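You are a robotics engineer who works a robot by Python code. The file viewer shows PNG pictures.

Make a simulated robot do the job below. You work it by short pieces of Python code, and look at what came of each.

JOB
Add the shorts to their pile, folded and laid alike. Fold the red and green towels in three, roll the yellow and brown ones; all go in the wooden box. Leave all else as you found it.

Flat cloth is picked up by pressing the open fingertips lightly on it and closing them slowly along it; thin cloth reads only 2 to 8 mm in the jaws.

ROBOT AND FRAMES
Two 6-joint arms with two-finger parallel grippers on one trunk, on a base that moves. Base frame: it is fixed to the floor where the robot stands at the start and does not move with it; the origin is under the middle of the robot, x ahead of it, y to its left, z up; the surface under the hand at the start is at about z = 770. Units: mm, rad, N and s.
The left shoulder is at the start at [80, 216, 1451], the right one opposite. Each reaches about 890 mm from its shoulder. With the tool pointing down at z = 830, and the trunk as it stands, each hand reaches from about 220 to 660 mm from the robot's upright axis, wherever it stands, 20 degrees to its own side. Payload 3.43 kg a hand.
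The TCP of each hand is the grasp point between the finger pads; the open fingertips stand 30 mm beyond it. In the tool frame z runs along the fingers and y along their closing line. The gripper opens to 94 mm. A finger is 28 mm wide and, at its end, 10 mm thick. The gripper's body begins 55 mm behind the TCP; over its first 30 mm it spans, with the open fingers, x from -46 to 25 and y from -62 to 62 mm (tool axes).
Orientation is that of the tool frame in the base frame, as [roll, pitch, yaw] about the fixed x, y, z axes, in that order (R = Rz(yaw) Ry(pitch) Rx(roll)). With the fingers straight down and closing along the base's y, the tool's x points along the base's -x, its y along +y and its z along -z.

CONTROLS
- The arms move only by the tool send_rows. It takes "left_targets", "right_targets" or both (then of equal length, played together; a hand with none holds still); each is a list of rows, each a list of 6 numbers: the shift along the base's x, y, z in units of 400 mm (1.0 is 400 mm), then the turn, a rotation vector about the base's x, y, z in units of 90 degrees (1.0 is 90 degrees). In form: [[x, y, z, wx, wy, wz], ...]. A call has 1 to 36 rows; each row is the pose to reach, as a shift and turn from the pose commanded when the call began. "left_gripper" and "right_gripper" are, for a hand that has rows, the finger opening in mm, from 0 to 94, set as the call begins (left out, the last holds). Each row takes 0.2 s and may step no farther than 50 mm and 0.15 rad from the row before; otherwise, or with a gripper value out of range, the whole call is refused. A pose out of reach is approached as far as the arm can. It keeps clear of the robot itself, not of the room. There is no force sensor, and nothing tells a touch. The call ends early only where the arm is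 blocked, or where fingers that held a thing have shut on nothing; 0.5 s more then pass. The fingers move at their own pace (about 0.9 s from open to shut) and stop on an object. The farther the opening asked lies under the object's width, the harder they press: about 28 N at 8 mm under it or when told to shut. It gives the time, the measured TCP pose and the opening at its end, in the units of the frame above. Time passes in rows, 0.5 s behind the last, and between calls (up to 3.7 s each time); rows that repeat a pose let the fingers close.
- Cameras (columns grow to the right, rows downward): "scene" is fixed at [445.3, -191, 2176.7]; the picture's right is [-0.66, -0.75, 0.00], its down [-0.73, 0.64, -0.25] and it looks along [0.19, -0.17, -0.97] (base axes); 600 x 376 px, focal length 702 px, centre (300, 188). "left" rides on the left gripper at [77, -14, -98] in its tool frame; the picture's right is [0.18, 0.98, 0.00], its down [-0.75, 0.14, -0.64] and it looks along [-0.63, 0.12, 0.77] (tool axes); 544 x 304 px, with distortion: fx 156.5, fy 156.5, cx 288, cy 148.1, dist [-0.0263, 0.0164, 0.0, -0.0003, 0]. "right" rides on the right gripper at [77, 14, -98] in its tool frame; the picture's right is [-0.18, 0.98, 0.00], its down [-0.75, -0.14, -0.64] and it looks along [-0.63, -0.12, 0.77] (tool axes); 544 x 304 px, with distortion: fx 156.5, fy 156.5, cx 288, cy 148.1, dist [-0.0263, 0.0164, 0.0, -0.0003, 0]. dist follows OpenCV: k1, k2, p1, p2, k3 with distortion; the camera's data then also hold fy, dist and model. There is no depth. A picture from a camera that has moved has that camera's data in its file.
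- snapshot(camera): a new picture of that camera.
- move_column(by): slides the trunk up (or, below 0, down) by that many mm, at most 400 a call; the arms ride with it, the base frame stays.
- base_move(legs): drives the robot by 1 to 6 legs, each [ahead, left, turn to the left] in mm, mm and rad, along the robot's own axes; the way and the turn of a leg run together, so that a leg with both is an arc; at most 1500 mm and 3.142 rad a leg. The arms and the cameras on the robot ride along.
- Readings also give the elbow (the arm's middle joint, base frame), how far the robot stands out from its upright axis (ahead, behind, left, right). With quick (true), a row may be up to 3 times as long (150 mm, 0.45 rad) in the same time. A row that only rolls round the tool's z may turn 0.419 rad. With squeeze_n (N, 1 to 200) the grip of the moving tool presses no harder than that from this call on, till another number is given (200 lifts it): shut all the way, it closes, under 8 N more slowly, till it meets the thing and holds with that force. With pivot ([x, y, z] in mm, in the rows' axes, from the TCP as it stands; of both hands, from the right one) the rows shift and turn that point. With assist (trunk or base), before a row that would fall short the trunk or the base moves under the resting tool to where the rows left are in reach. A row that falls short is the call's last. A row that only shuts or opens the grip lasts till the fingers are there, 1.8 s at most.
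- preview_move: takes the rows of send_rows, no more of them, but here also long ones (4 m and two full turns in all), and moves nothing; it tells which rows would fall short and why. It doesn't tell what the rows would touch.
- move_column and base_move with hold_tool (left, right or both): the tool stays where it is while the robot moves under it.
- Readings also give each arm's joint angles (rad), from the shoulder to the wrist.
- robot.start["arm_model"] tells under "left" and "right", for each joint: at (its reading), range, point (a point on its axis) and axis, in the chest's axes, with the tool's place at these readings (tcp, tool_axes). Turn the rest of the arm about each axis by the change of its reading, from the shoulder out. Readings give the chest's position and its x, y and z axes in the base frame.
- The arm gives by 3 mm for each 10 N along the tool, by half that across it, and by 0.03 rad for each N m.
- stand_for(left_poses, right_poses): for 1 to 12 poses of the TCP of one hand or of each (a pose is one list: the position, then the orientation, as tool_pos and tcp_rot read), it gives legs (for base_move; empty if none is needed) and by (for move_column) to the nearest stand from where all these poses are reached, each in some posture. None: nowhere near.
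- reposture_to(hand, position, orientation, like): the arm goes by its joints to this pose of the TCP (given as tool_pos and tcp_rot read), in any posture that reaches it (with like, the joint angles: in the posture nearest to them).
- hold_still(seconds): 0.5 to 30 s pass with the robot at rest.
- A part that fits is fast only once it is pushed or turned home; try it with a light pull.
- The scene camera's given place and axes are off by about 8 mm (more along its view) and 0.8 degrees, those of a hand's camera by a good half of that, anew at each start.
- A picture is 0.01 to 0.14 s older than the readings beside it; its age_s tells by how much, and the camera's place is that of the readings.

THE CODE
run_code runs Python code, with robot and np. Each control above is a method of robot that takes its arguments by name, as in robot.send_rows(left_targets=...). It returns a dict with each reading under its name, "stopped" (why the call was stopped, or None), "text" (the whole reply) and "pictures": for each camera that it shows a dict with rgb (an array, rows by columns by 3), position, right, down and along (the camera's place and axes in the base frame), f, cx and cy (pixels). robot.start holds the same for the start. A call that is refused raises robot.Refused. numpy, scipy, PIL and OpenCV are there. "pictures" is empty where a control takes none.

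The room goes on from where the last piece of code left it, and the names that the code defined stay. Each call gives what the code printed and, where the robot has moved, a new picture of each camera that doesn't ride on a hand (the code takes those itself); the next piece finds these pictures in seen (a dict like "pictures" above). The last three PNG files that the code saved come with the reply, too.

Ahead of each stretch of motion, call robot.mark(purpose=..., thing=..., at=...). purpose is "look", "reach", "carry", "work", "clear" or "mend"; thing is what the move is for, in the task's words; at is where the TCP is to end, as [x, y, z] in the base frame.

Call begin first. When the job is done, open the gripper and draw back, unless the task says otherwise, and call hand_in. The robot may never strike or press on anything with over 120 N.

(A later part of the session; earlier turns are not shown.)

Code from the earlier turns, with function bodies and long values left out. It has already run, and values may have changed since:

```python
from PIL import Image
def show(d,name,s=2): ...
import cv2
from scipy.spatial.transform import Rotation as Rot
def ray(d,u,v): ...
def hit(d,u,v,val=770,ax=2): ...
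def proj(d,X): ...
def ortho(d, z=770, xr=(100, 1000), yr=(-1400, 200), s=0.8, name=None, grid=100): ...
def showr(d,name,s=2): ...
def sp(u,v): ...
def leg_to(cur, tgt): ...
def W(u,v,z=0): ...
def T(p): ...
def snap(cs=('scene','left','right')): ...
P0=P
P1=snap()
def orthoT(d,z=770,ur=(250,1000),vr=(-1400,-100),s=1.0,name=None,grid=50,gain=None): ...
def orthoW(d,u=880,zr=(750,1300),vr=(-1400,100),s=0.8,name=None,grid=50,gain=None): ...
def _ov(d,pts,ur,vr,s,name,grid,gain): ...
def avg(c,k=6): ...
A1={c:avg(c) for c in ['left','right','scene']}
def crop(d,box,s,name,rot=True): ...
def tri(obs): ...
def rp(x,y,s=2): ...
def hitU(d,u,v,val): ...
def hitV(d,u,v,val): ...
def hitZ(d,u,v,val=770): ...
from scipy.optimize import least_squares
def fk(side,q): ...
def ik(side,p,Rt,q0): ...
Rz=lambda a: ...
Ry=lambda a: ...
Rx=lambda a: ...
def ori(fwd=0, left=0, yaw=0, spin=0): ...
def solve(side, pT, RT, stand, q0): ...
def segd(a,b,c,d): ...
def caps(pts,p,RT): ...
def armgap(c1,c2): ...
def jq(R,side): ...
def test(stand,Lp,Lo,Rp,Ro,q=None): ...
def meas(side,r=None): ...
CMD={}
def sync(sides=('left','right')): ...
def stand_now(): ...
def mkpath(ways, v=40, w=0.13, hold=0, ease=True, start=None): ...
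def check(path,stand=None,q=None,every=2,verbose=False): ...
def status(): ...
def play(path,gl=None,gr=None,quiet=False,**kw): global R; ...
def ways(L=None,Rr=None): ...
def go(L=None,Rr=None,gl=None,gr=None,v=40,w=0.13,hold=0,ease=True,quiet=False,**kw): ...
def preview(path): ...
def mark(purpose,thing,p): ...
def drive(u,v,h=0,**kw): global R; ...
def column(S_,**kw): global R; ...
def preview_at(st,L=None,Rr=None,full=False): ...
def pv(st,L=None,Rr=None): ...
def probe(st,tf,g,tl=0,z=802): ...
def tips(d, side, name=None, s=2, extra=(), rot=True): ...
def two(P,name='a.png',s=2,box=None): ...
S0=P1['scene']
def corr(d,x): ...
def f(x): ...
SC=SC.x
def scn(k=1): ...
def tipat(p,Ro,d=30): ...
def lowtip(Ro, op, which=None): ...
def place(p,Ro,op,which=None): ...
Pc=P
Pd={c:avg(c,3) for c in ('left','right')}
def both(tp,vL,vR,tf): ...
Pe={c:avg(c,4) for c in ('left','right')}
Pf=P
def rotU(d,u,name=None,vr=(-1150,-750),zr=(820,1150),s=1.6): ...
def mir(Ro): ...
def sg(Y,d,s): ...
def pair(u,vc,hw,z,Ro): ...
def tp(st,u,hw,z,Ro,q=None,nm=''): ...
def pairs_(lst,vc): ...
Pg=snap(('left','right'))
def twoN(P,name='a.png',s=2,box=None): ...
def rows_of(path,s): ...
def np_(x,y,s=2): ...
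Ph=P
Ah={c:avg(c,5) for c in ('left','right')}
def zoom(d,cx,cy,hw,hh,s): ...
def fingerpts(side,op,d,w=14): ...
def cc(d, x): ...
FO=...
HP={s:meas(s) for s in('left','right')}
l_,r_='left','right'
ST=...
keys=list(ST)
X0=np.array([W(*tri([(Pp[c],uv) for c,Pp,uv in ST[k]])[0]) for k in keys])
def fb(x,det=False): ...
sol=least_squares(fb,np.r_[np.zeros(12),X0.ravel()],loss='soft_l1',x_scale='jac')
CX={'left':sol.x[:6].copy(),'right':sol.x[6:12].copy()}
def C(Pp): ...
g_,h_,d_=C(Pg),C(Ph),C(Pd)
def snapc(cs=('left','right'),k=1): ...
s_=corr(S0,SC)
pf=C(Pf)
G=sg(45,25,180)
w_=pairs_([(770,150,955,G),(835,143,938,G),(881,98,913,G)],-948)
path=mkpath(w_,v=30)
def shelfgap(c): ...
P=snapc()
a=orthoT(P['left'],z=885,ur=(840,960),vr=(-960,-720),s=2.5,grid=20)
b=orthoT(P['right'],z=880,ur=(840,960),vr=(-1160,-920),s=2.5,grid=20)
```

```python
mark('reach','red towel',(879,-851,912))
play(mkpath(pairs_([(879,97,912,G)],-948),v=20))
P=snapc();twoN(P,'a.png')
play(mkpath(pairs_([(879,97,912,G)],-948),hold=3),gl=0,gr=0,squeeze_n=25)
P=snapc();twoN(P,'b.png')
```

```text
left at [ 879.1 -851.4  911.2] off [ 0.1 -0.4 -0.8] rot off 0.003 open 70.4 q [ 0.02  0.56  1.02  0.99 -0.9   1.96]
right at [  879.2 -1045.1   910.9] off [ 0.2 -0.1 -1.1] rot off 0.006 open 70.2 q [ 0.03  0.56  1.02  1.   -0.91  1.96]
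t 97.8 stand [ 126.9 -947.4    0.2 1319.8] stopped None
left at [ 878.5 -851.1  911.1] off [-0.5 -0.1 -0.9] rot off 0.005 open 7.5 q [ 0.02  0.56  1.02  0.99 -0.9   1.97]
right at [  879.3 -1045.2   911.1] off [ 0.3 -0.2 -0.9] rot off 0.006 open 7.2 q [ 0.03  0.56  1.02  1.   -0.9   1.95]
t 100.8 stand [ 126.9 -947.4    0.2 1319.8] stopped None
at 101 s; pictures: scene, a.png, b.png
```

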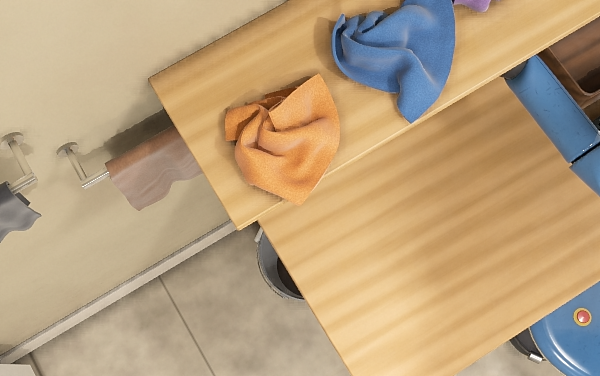

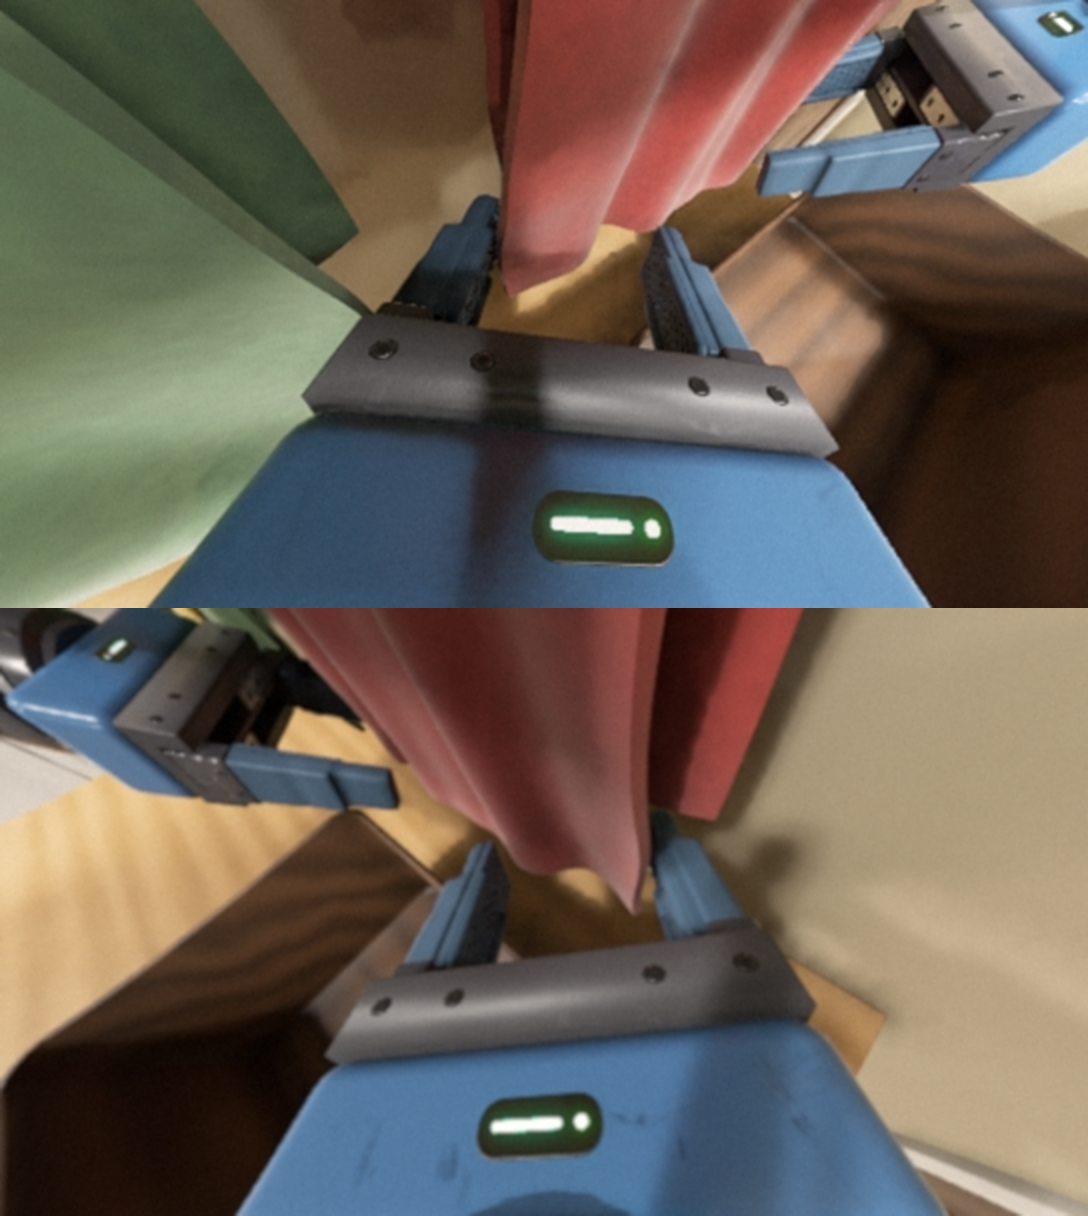

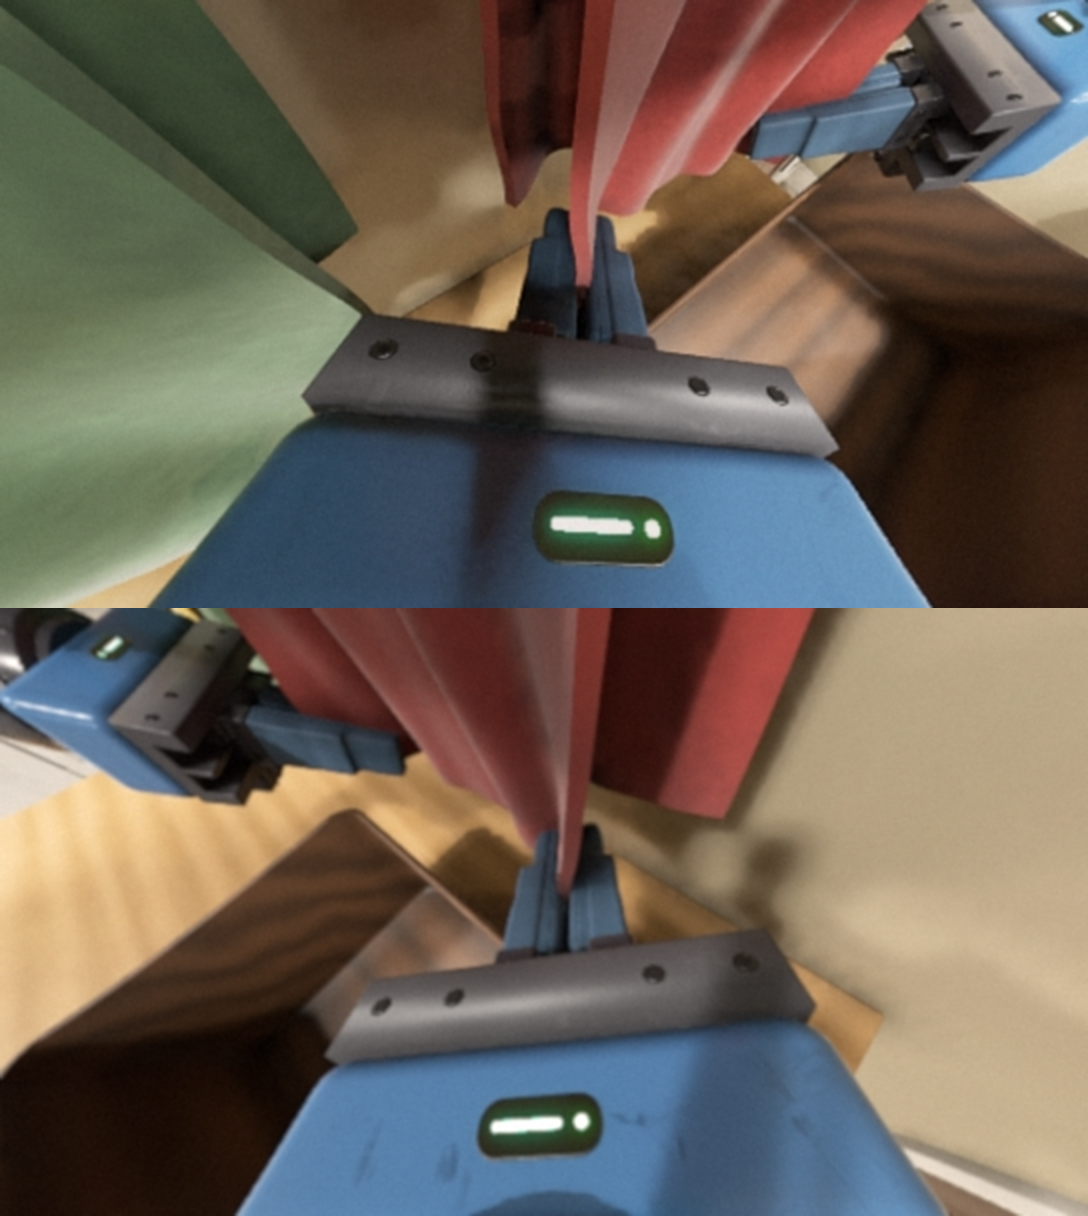

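```python
def tw(lst,vc):
    # rows of (tip u, tip half width, tip z, left-hand orientation)
    L=[];Rr=[]
    for u,hw,z,Ro in lst:
        p=tipat((u,hw,z),Ro); L.append((p+[0,vc,0],Ro)); Rr.append((p*[1,-1,1]+[0,vc,0],mir(Ro)))
    return ways(L,Rr)
w_=tw([(850,80,915,sg(45,24,180)),(760,84,955,sg(50,18,190)),(630,87,1020,sg(55,10,195)),(600,88,1140,sg(56,5,190)),(600,88,1295,sg(56,0,180))],-948)
path=mkpath(w_,v=35);check(path);preview(path)
```

```text
rows 18 {'e': 0.0, 'm': 0.01, 'gap': 119.87, 'shelf': 52.48, 'dq': 0.17, 'low': 900.7} end q [ 0.24  0.36  2.55  1.23 -1.49  2.93] [ 0.26  0.36  2.55  1.24 -1.5   2.93]
every row is in reach
at 101 s; pictures: scene
```

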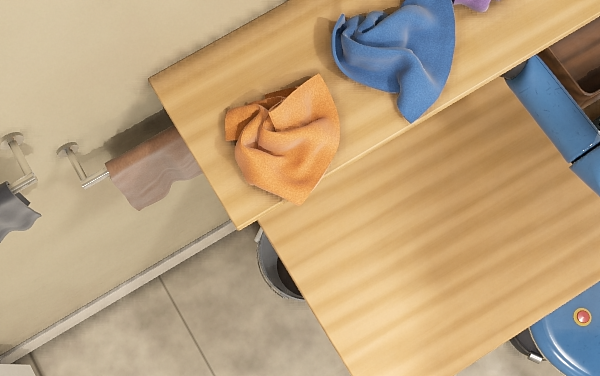

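```python
w_=tw([(850,80,915,sg(45,24,180)),(760,84,955,sg(50,18,190)),(630,87,1020,sg(55,10,195)),(605,88,1140,sg(58,0,190)),(605,88,1290,sg(60,-14,180))],-948)
path=mkpath(w_,v=35);check(path)
mark('carry','red towel',w_['left'][-1][0])
play(path,gl=0,gr=0,squeeze_n=25)
P=snapc();twoN(P,'b.png')
```

```text
rows 18 {'e': 0.0, 'm': 0.12, 'gap': 119.83, 'shelf': 51.13, 'dq': 0.16, 'low': 900.7} end q [ 0.23  0.2   2.44  1.44 -1.22  2.63] [ 0.25  0.2   2.44  1.44 -1.22  2.63]
left at [ 588.8 -837.1 1282.1] off [-1.6 -2.3 -0.6] rot off 0.012 open 7.5 q [ 0.23  0.2   2.45  1.43 -1.23  2.65]
right at [  588.7 -1059.5  1281.6] off [-1.7  1.7 -1.1] rot off 0.009 open 7.0 q [ 0.24  0.2   2.44  1.44 -1.23  2.63]
t 105.1 stand [ 126.6 -947.5    0.1 1319.8] stopped None
at 106 s; pictures: scene, b.png
```

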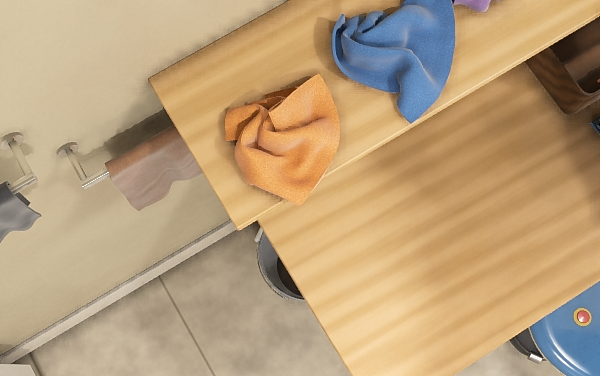

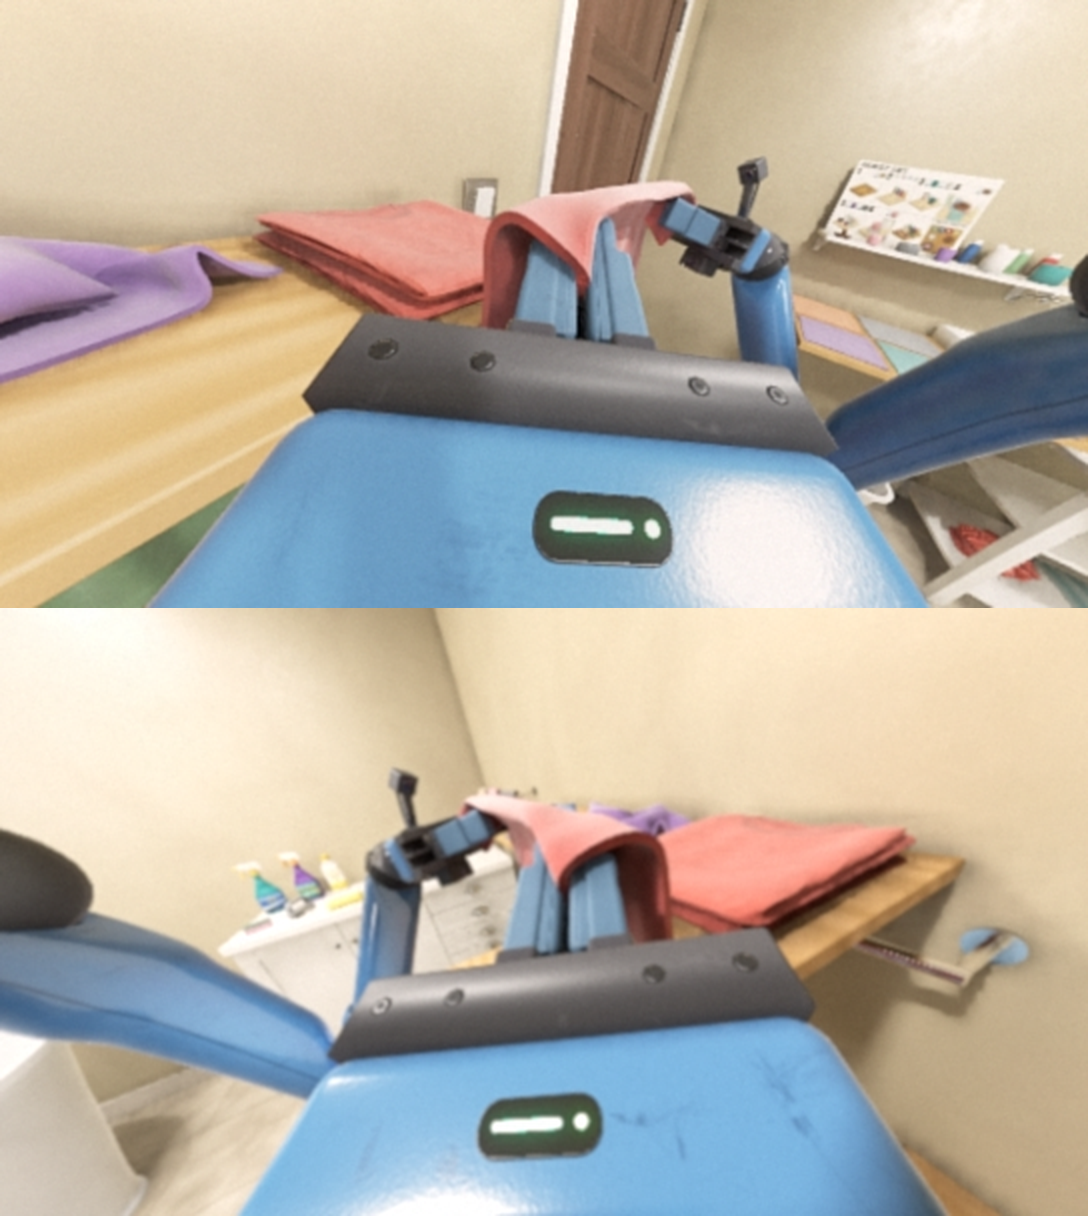

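```python
mark('carry','red towel',(385,-490,1282))
drive(-80,-600,0)
P=snapc();twoN(P,'b.png')
s=scn(2);orthoT(s,z=900,ur=(250,650),vr=(-800,-350),s=2,name='a.png');
```

```text
left at [ 384.7 -487.1 1282.4] off [0. 0. 0.] rot off 0.000 open 7.5 q [ 0.23  0.2   2.45  1.43 -1.23  2.65]
right at [ 382.3 -709.1 1282.4] off [0. 0. 0.] rot off 0.000 open 7.0 q [ 0.24  0.2   2.45  1.44 -1.23  2.63]
t 109.3 stand [ -78.6 -592.8   -0.5 1319.8] stopped None
at 111 s; pictures: scene, b.png, a.png
```

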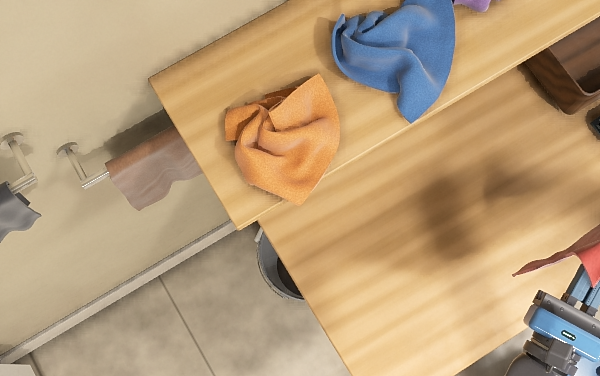

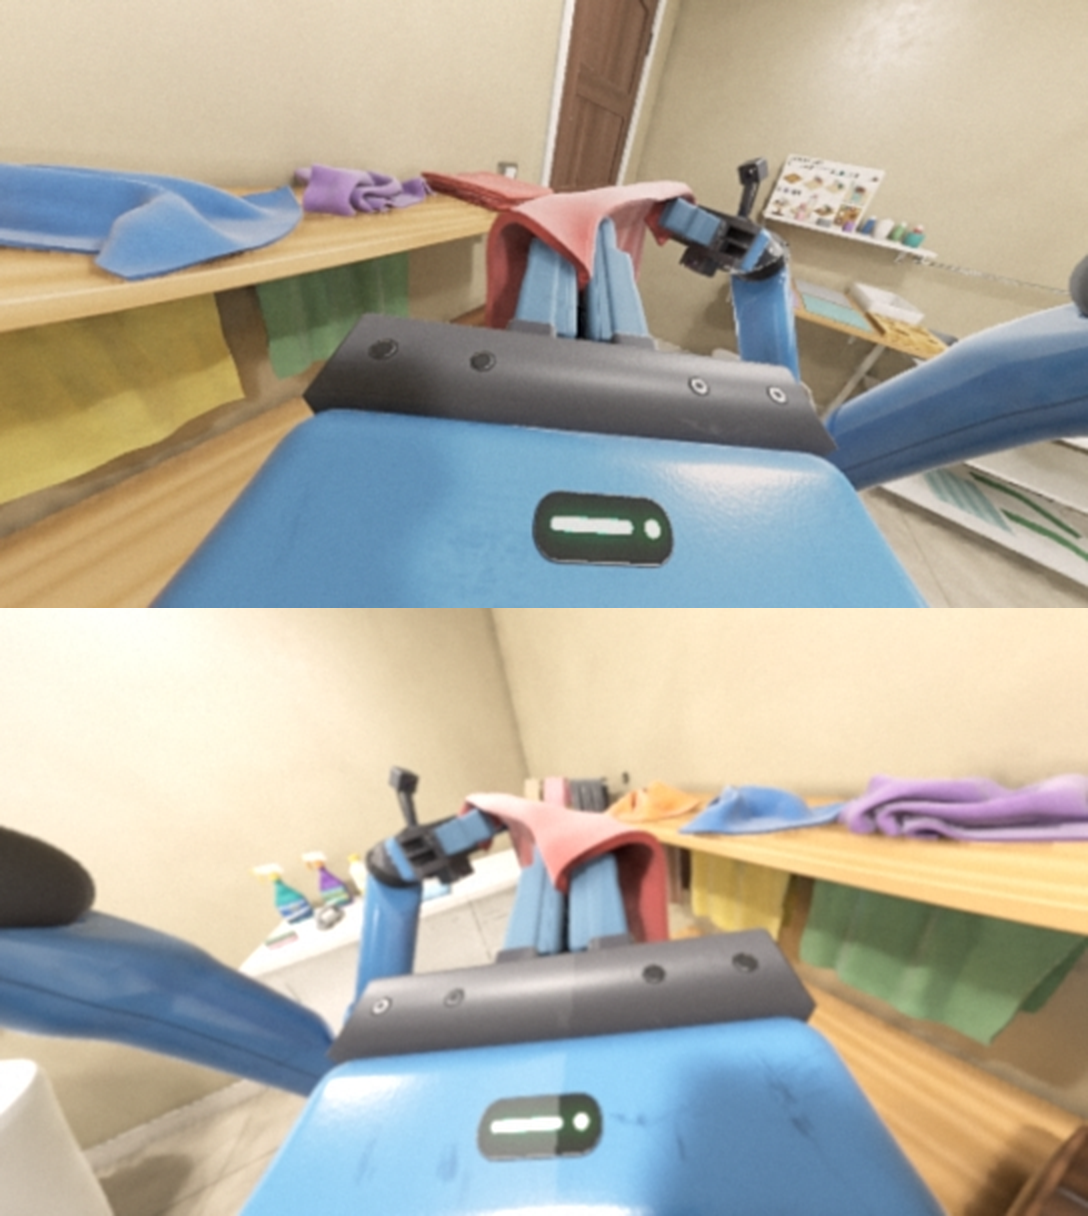

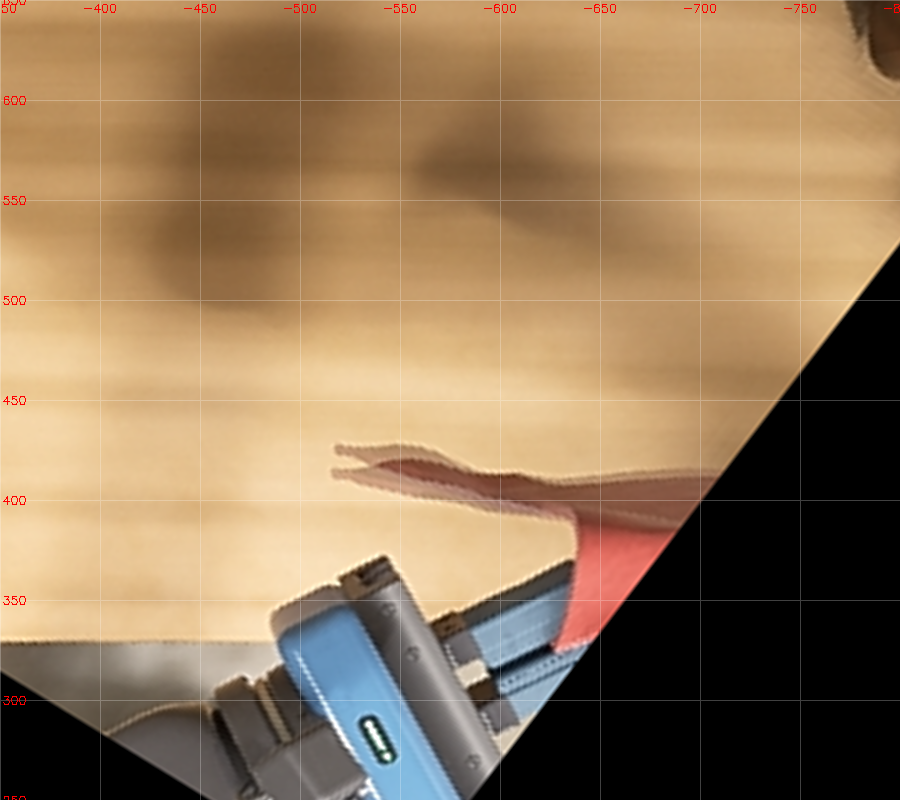

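```python
s=scn(4); crop(s,(480,200,600,376),6,'a.png',rot=False)
pd,pe,pf,pg,ph=C(Pd),C(Pe),C(Pf),C(Pg),C(Ph)
print('red TR',tri([(pd['left'],rp(236,233)),(pd['right'],rp(857,884-608)),(pe['left'],rp(58,158)),(pf['left'],rp(153,285)),(pf['right'],rp(938,936-608))]))
print('back flap BR',tri([(pg['right'],np_(772,768-608)),(ph['right'],np_(834,617-608)),(pe['right'],rp(843,942-608)),(pd['right'],rp(716,979-608))]))
p,r=meas('left')
im=np.array(crop(s,(480,200,600,376),6,None,rot=False))
for X in ([0,0,0],[0,0,30],[14,0,30],[25,62,-55],[25,-62,-55],[25,0,-55],[77,-14,-98]):
    u,v=proj(s,W(*(p+r@np.array(X)))); cv2.circle(im,(int((u-480+.5)*6),int((v-200+.5)*6)),4,(0,255,0),-1)
Image.fromarray(im).save('a.png')
for v_ in(-470,-480,-490,-500): print(hitV(s,513,275,v_).round())
```

```text
red TR (array([  894., -1084.,  1111.]), [3.9, 3.9, 1.1, 3.4, 1.1])
back flap BR (array([  918., -1079.,   937.]), [3.7, 1.5, 1.1, 1.8])
[ 424. -470. 1051.]
[ 423. -480. 1020.]
[ 421. -490.  988.]
[ 420. -500.  957.]
at 113 s; pictures: a.png
```

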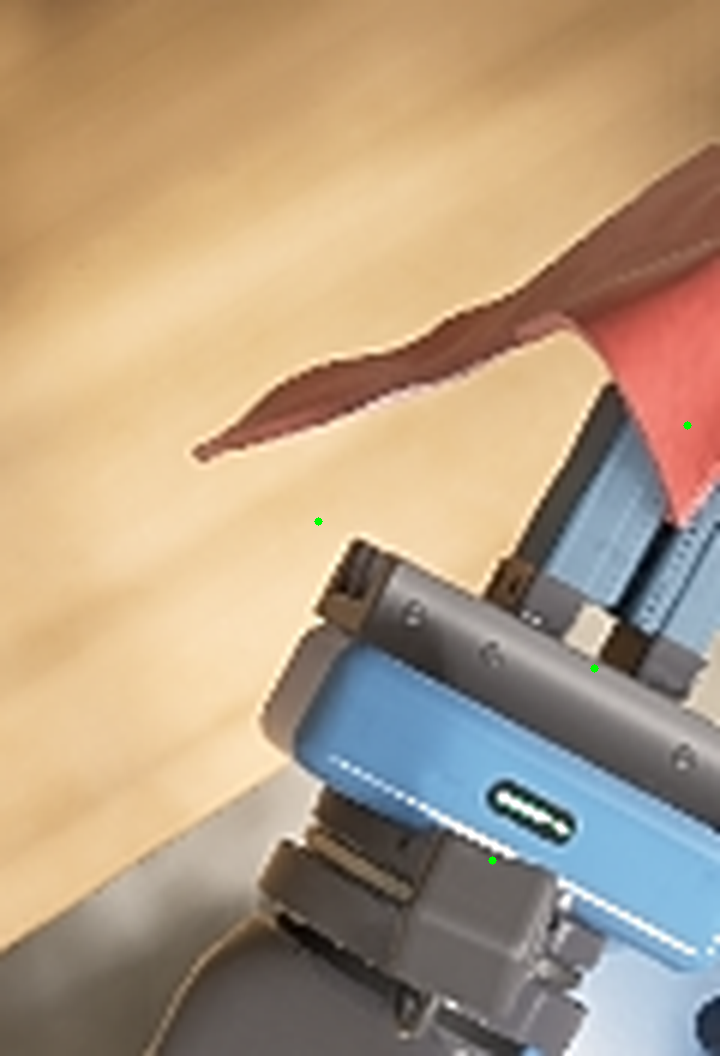

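```python
VC=-598
def skew(w_,offs):
    w_['right']=[(p+np.array(o),r) for (p,r),o in zip(w_['right'],offs)]; return w_
w_=tw([(385,86,1200,sg(58,-5,190)),(388,86,1115,sg(56,3,200)),(430,86,1075,sg(55,8,205)),(545,86,975,sg(52,17,215)),(690,86,862,sg(50,26,225))],VC)
w_=skew(w_,[(0,0,-9)]*5)
path=mkpath(w_,v=28);check(path);preview(path)
mark('work','red towel',w_['left'][-1][0])
play(path)
P=snapc();twoN(P,'b.png')
s=scn(2);orthoT(s,z=773,ur=(330,780),vr=(-830,-380),s=2,name='a.png');
```

```text
rows 22 {'e': 0.0, 'm': 0.1, 'gap': 135.99, 'shelf': 132.97, 'dq': 0.18, 'low': 900.81} end q [ 0.06  0.63  0.79  1.11 -0.92  2.52] [ 0.06  0.67  0.7   1.16 -0.91  2.44]
every row is in reach
left at [ 673.5 -494.8  875.4] off [ 0.8 -3.5  0.2] rot off 0.006 open 7.4 q [ 0.06  0.63  0.79  1.12 -0.93  2.52]
right at [ 673.4 -706.1  865.8] off [ 0.7 -1.5 -0.4] rot off 0.007 open 7.0 q [ 0.06  0.66  0.7   1.16 -0.91  2.44]
t 117.7 stand [ -77.6 -595.3   -0.5 1319.8] stopped None
at 118 s; pictures: scene, b.png, a.png
```

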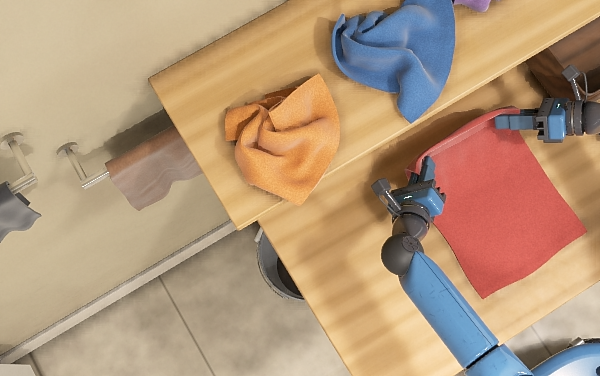

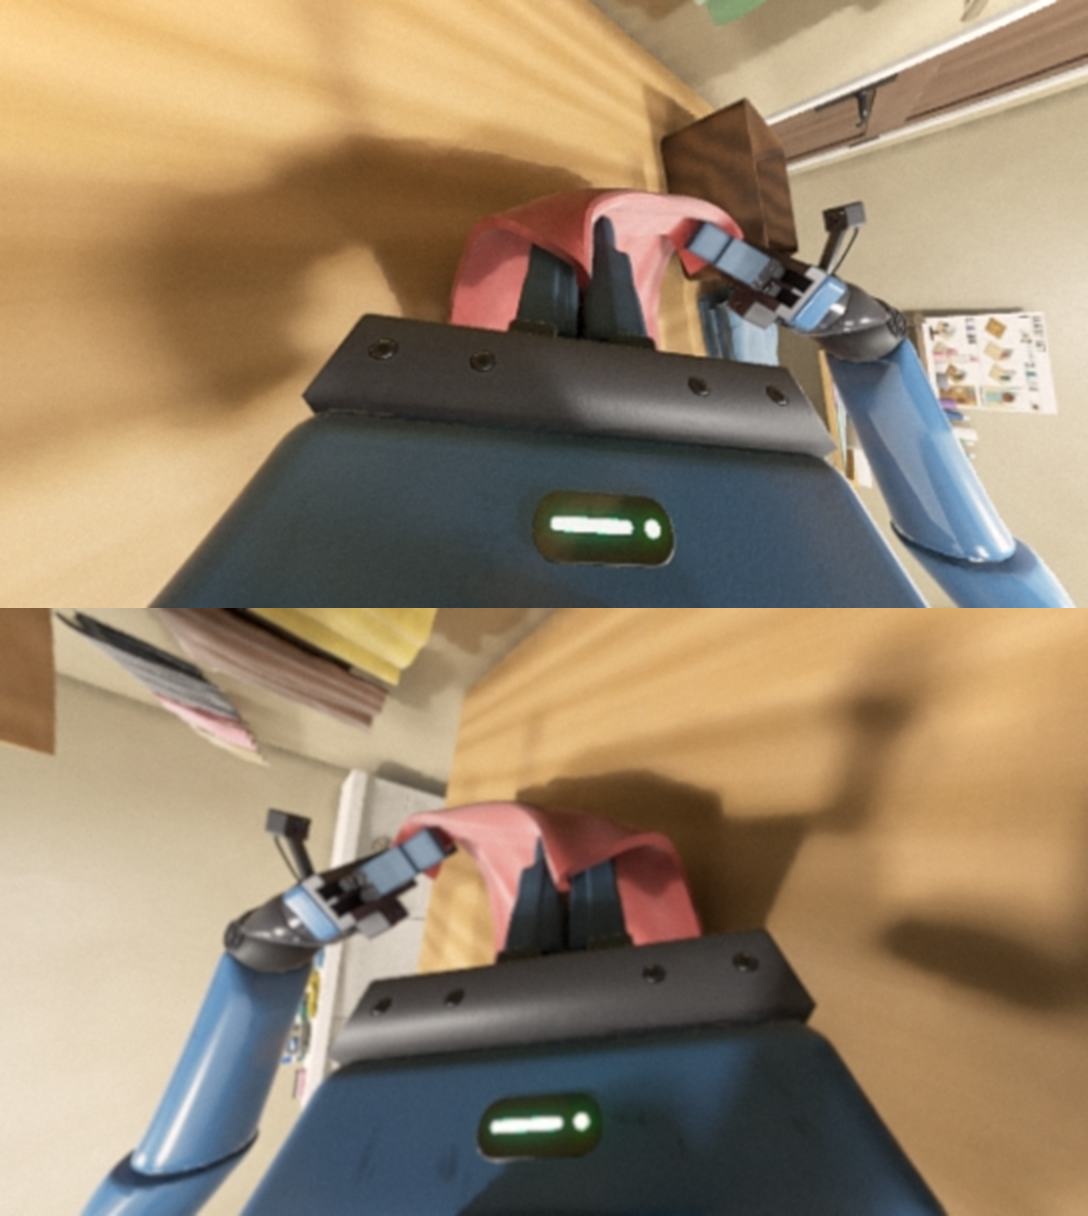

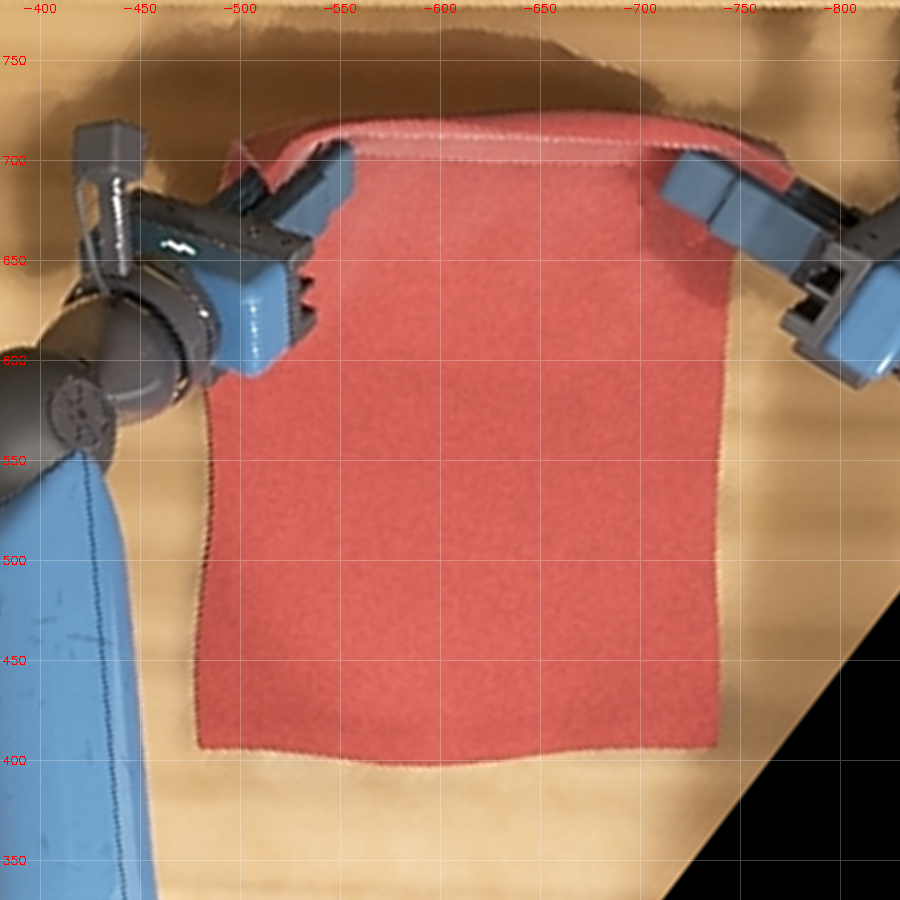

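```python
VC=-610
w_=tw([(655,86,858,sg(56,30,232)),(605,86,828,sg(66,38,240)),(570,86,795,sg(75,45,246))],VC)
w_=skew(w_,[(4,0,-6),(7,0,-2),(8,0,0)])
path=mkpath(w_,v=20);check(path);preview(path)
mark('work','red towel',w_['left'][-1][0])
play(path)
P=snapc();twoN(P,'b.png')
s=scn(2);orthoT(s,z=778,ur=(330,780),vr=(-830,-380),s=2,name='a.png');
```

```text
rows 8 {'e': 0.0, 'm': 0.17, 'gap': 135.83, 'shelf': 154.67, 'dq': 0.09, 'low': 882.66} end q [ 0.04  0.51  0.98  0.78 -1.36  2.83] [ 0.08  0.56  0.89  0.79 -1.37  2.77]
every row is in reach
left at [ 565.6 -505.6  815.8] off [ 1.1 -2.1 -0.4] rot off 0.005 open 7.2 q [ 0.04  0.52  0.97  0.78 -1.35  2.83]
right at [ 573.5 -718.6  815.5] off [ 1.  -2.1 -0.7] rot off 0.006 open 7.0 q [ 0.08  0.57  0.89  0.79 -1.36  2.77]
t 119.9 stand [ -77.3 -595.1   -0.5 1319.8] stopped None
at 120 s; pictures: scene, b.png, a.png
```

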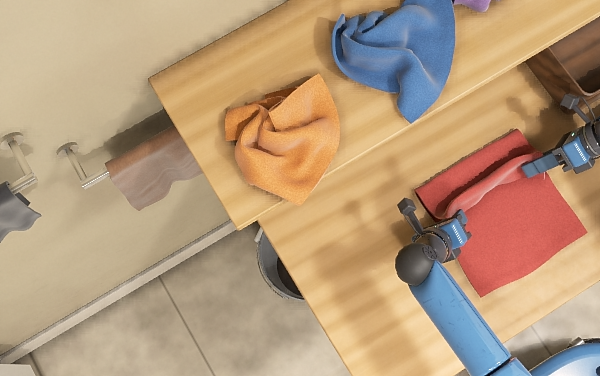

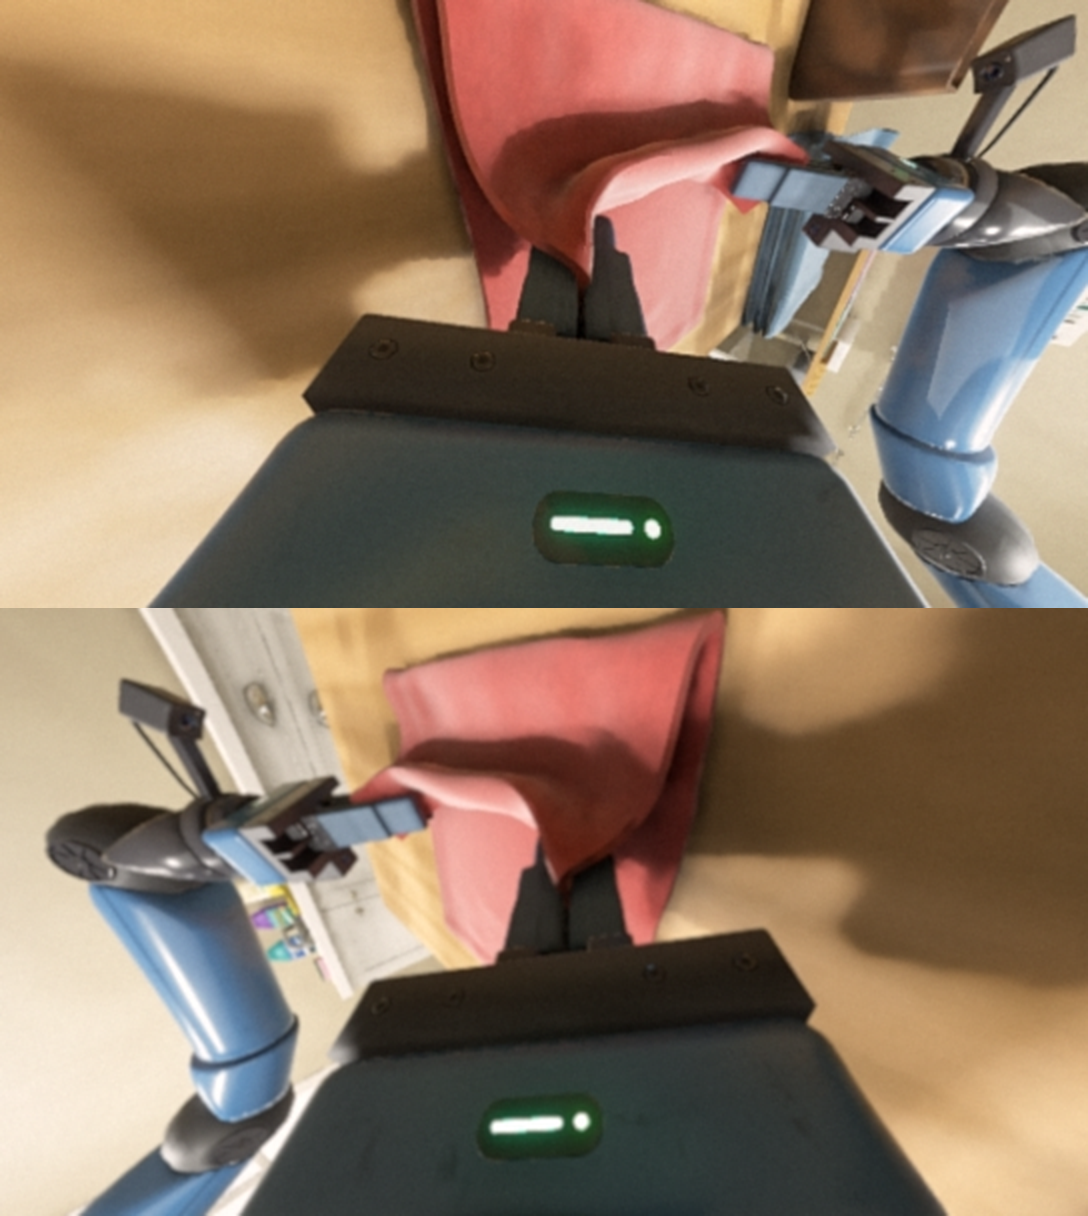

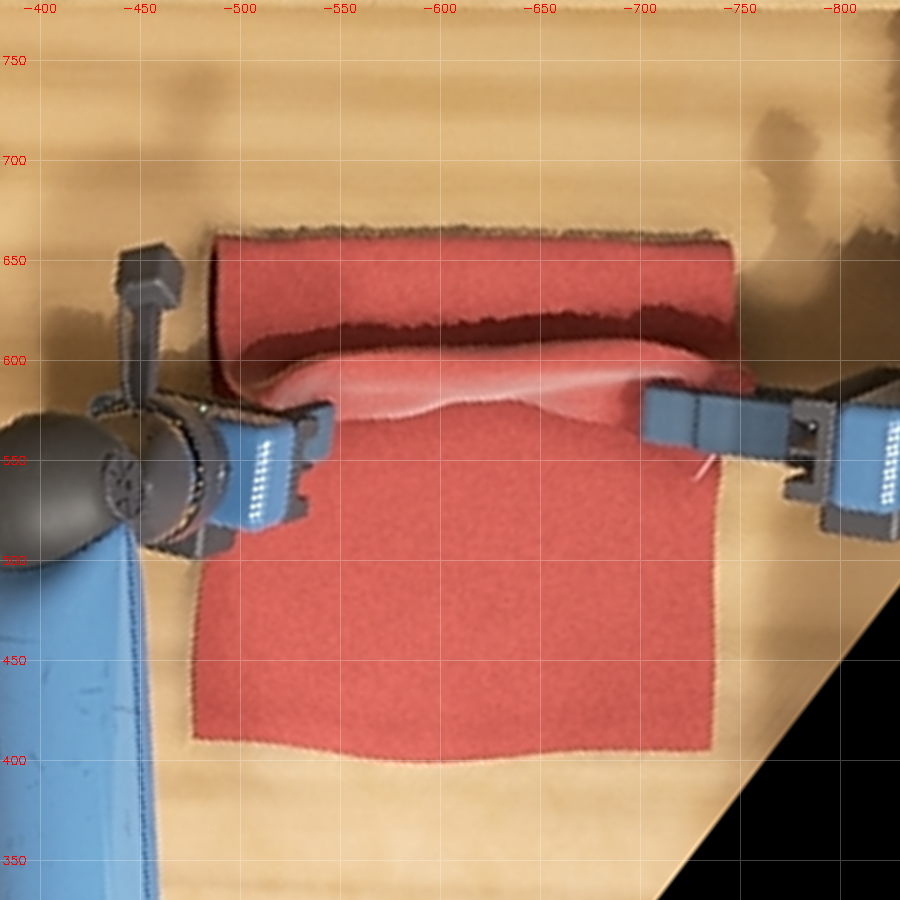

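```python
mark('work','red towel',CMD['left'][0])
drive(62,-605,0,hold_tool='both')
w_=tw([(562,86,797,sg(108,45,266))],VC); w_=skew(w_,[(8,0,0)])
path=mkpath(w_,v=20);check(path);preview(path)
```

```text
left at [ 564.2 -504.1  816.1] off [0. 0. 0.] rot off 0.000 open 7.2 q [ 0.06  0.09  1.6   0.77 -1.51  2.94]
right at [ 572.2 -717.2  815.6] off [0. 0. 0.] rot off 0.000 open 7.0 q [ 0.1   0.11  1.57  0.77 -1.53  2.91]
t 123.2 stand [  60.6 -603.9    0.1 1319.8] stopped None
rows 5 {'e': 0.0, 'm': 0.07, 'gap': 135.16, 'shelf': 146.66, 'dq': 0.09, 'low': 866.31} end q [ 0.05  0.34  1.26  0.76 -1.85  2.83] [ 0.07  0.36  1.22  0.75 -1.85  2.8 ]
every row is in reach
at 123 s; pictures: scene
```

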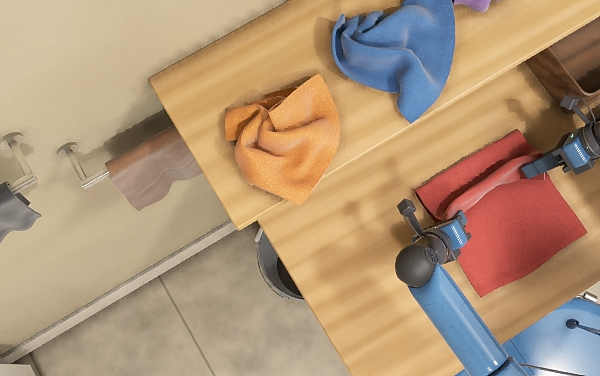

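```python
Gn=Ry(88)@sg(45,22,180)
w_=tw([(560,86,798,Gn)],VC); w_=skew(w_,[(8,0,0)])
path=mkpath(w_,v=20,w=0.11);check(path);preview(path)
mark('work','red towel',w_['left'][-1][0])
play(path)
P=snapc();twoN(P,'b.png')
s=scn(2);orthoT(s,z=778,ur=(330,780),vr=(-830,-380),s=2,name='a.png');
```

```text
rows 7 {'e': 7.61, 'm': 0.0, 'gap': 135.02, 'shelf': 147.95, 'dq': 0.11, 'low': 840.65} end q [ 0.04  0.46  1.04  0.75 -1.92  3.  ] [ 0.06  0.47  1.02  0.74 -1.92  3.  ]
left hand would fall short: row 4, 5, 6, 7 (row 4: joint 6 at its end (1 is at the shoulder); short by 2.0 mm and 0.087 rad; another posture of the arm reaches the last pose; with assist the robot looks for a place from which the rows are in reach)
left at [ 567.1 -503.5  816. ] off [-3.5  0.8 -2. ] rot off 0.307 open 7.2 q [ 0.06  0.24  1.4   0.76 -1.74  3.01]
right at [ 576.  -716.8  817.1] off [-2.5 -1.1 -0.9] rot off 0.213 open 7.0 q [ 0.08  0.32  1.29  0.76 -1.81  3.01]
t 124.5 stand [  60.5 -604.1    0.1 1319.8] stopped None
at 125 s; pictures: scene, b.png, a.png
```

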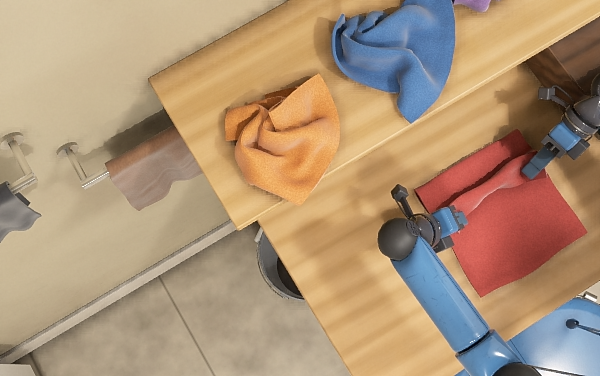

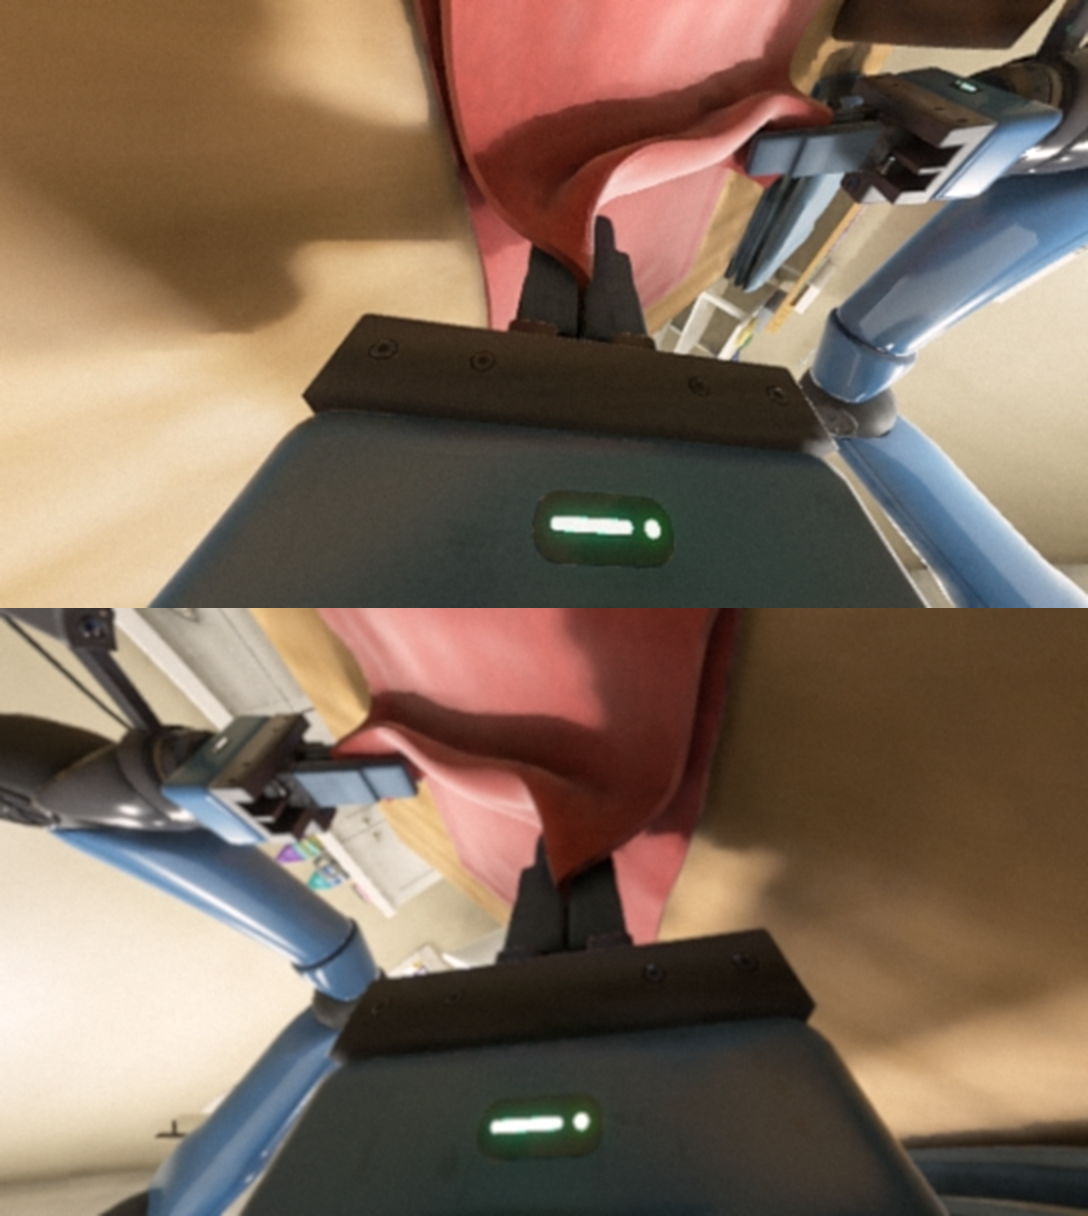

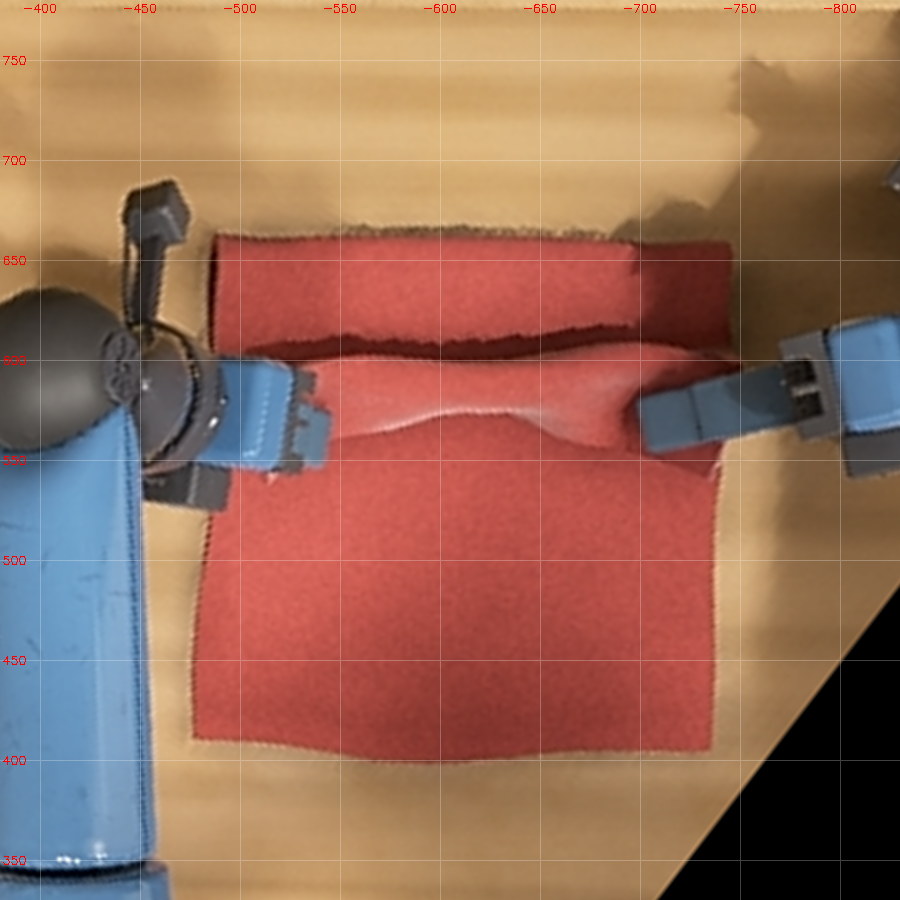

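```python
sync()
def safe(path,**kw):
    r=robot.preview_move(**{s+'_targets':rows_of(path[s][:36],s) for s in path})['text']
    if 'every row is in reach' not in r: print(r); raise RuntimeError('preview')
    out=play(path,**kw)
    if 'short' in out['text']: print(out['text'][:300]); sync(list(path)); raise RuntimeError('short')
    return out
Gm=sg(105,38,258)
w_=tw([(580,86,835,sg(100,40,258)),(622,86,868,sg(100,32,252))],VC); w_=skew(w_,[(8,0,0),(6,0,-4)])
path=mkpath(w_,v=20,w=0.11);check(path)
mark('mend','red towel',w_['left'][-1][0])
safe(path)
P=snapc();twoN(P,'b.png')
s=scn(2);orthoT(s,z=778,ur=(330,780),vr=(-830,-380),s=2,name='a.png');
```

```text
rows 7 {'e': 0.0, 'm': 0.02, 'gap': 136.27, 'shelf': 109.64, 'dq': 0.07, 'low': 869.44} end q [ 0.12  0.48  1.13  1.   -1.84  2.71] [ 0.14  0.51  1.07  0.99 -1.84  2.67]
left at [ 627.  -499.4  884. ] off [ 0.6 -0.4  0.1] rot off 0.003 open 7.2 q [ 0.12  0.48  1.13  1.   -1.84  2.7 ]
right at [ 632.8 -720.6  879.9] off [0.4 0.4 0. ] rot off 0.005 open 7.0 q [ 0.14  0.51  1.08  0.99 -1.84  2.67]
t 126.5 stand [  60.4 -604.2    0.1 1319.8] stopped None
at 127 s; pictures: scene, b.png, a.png
```

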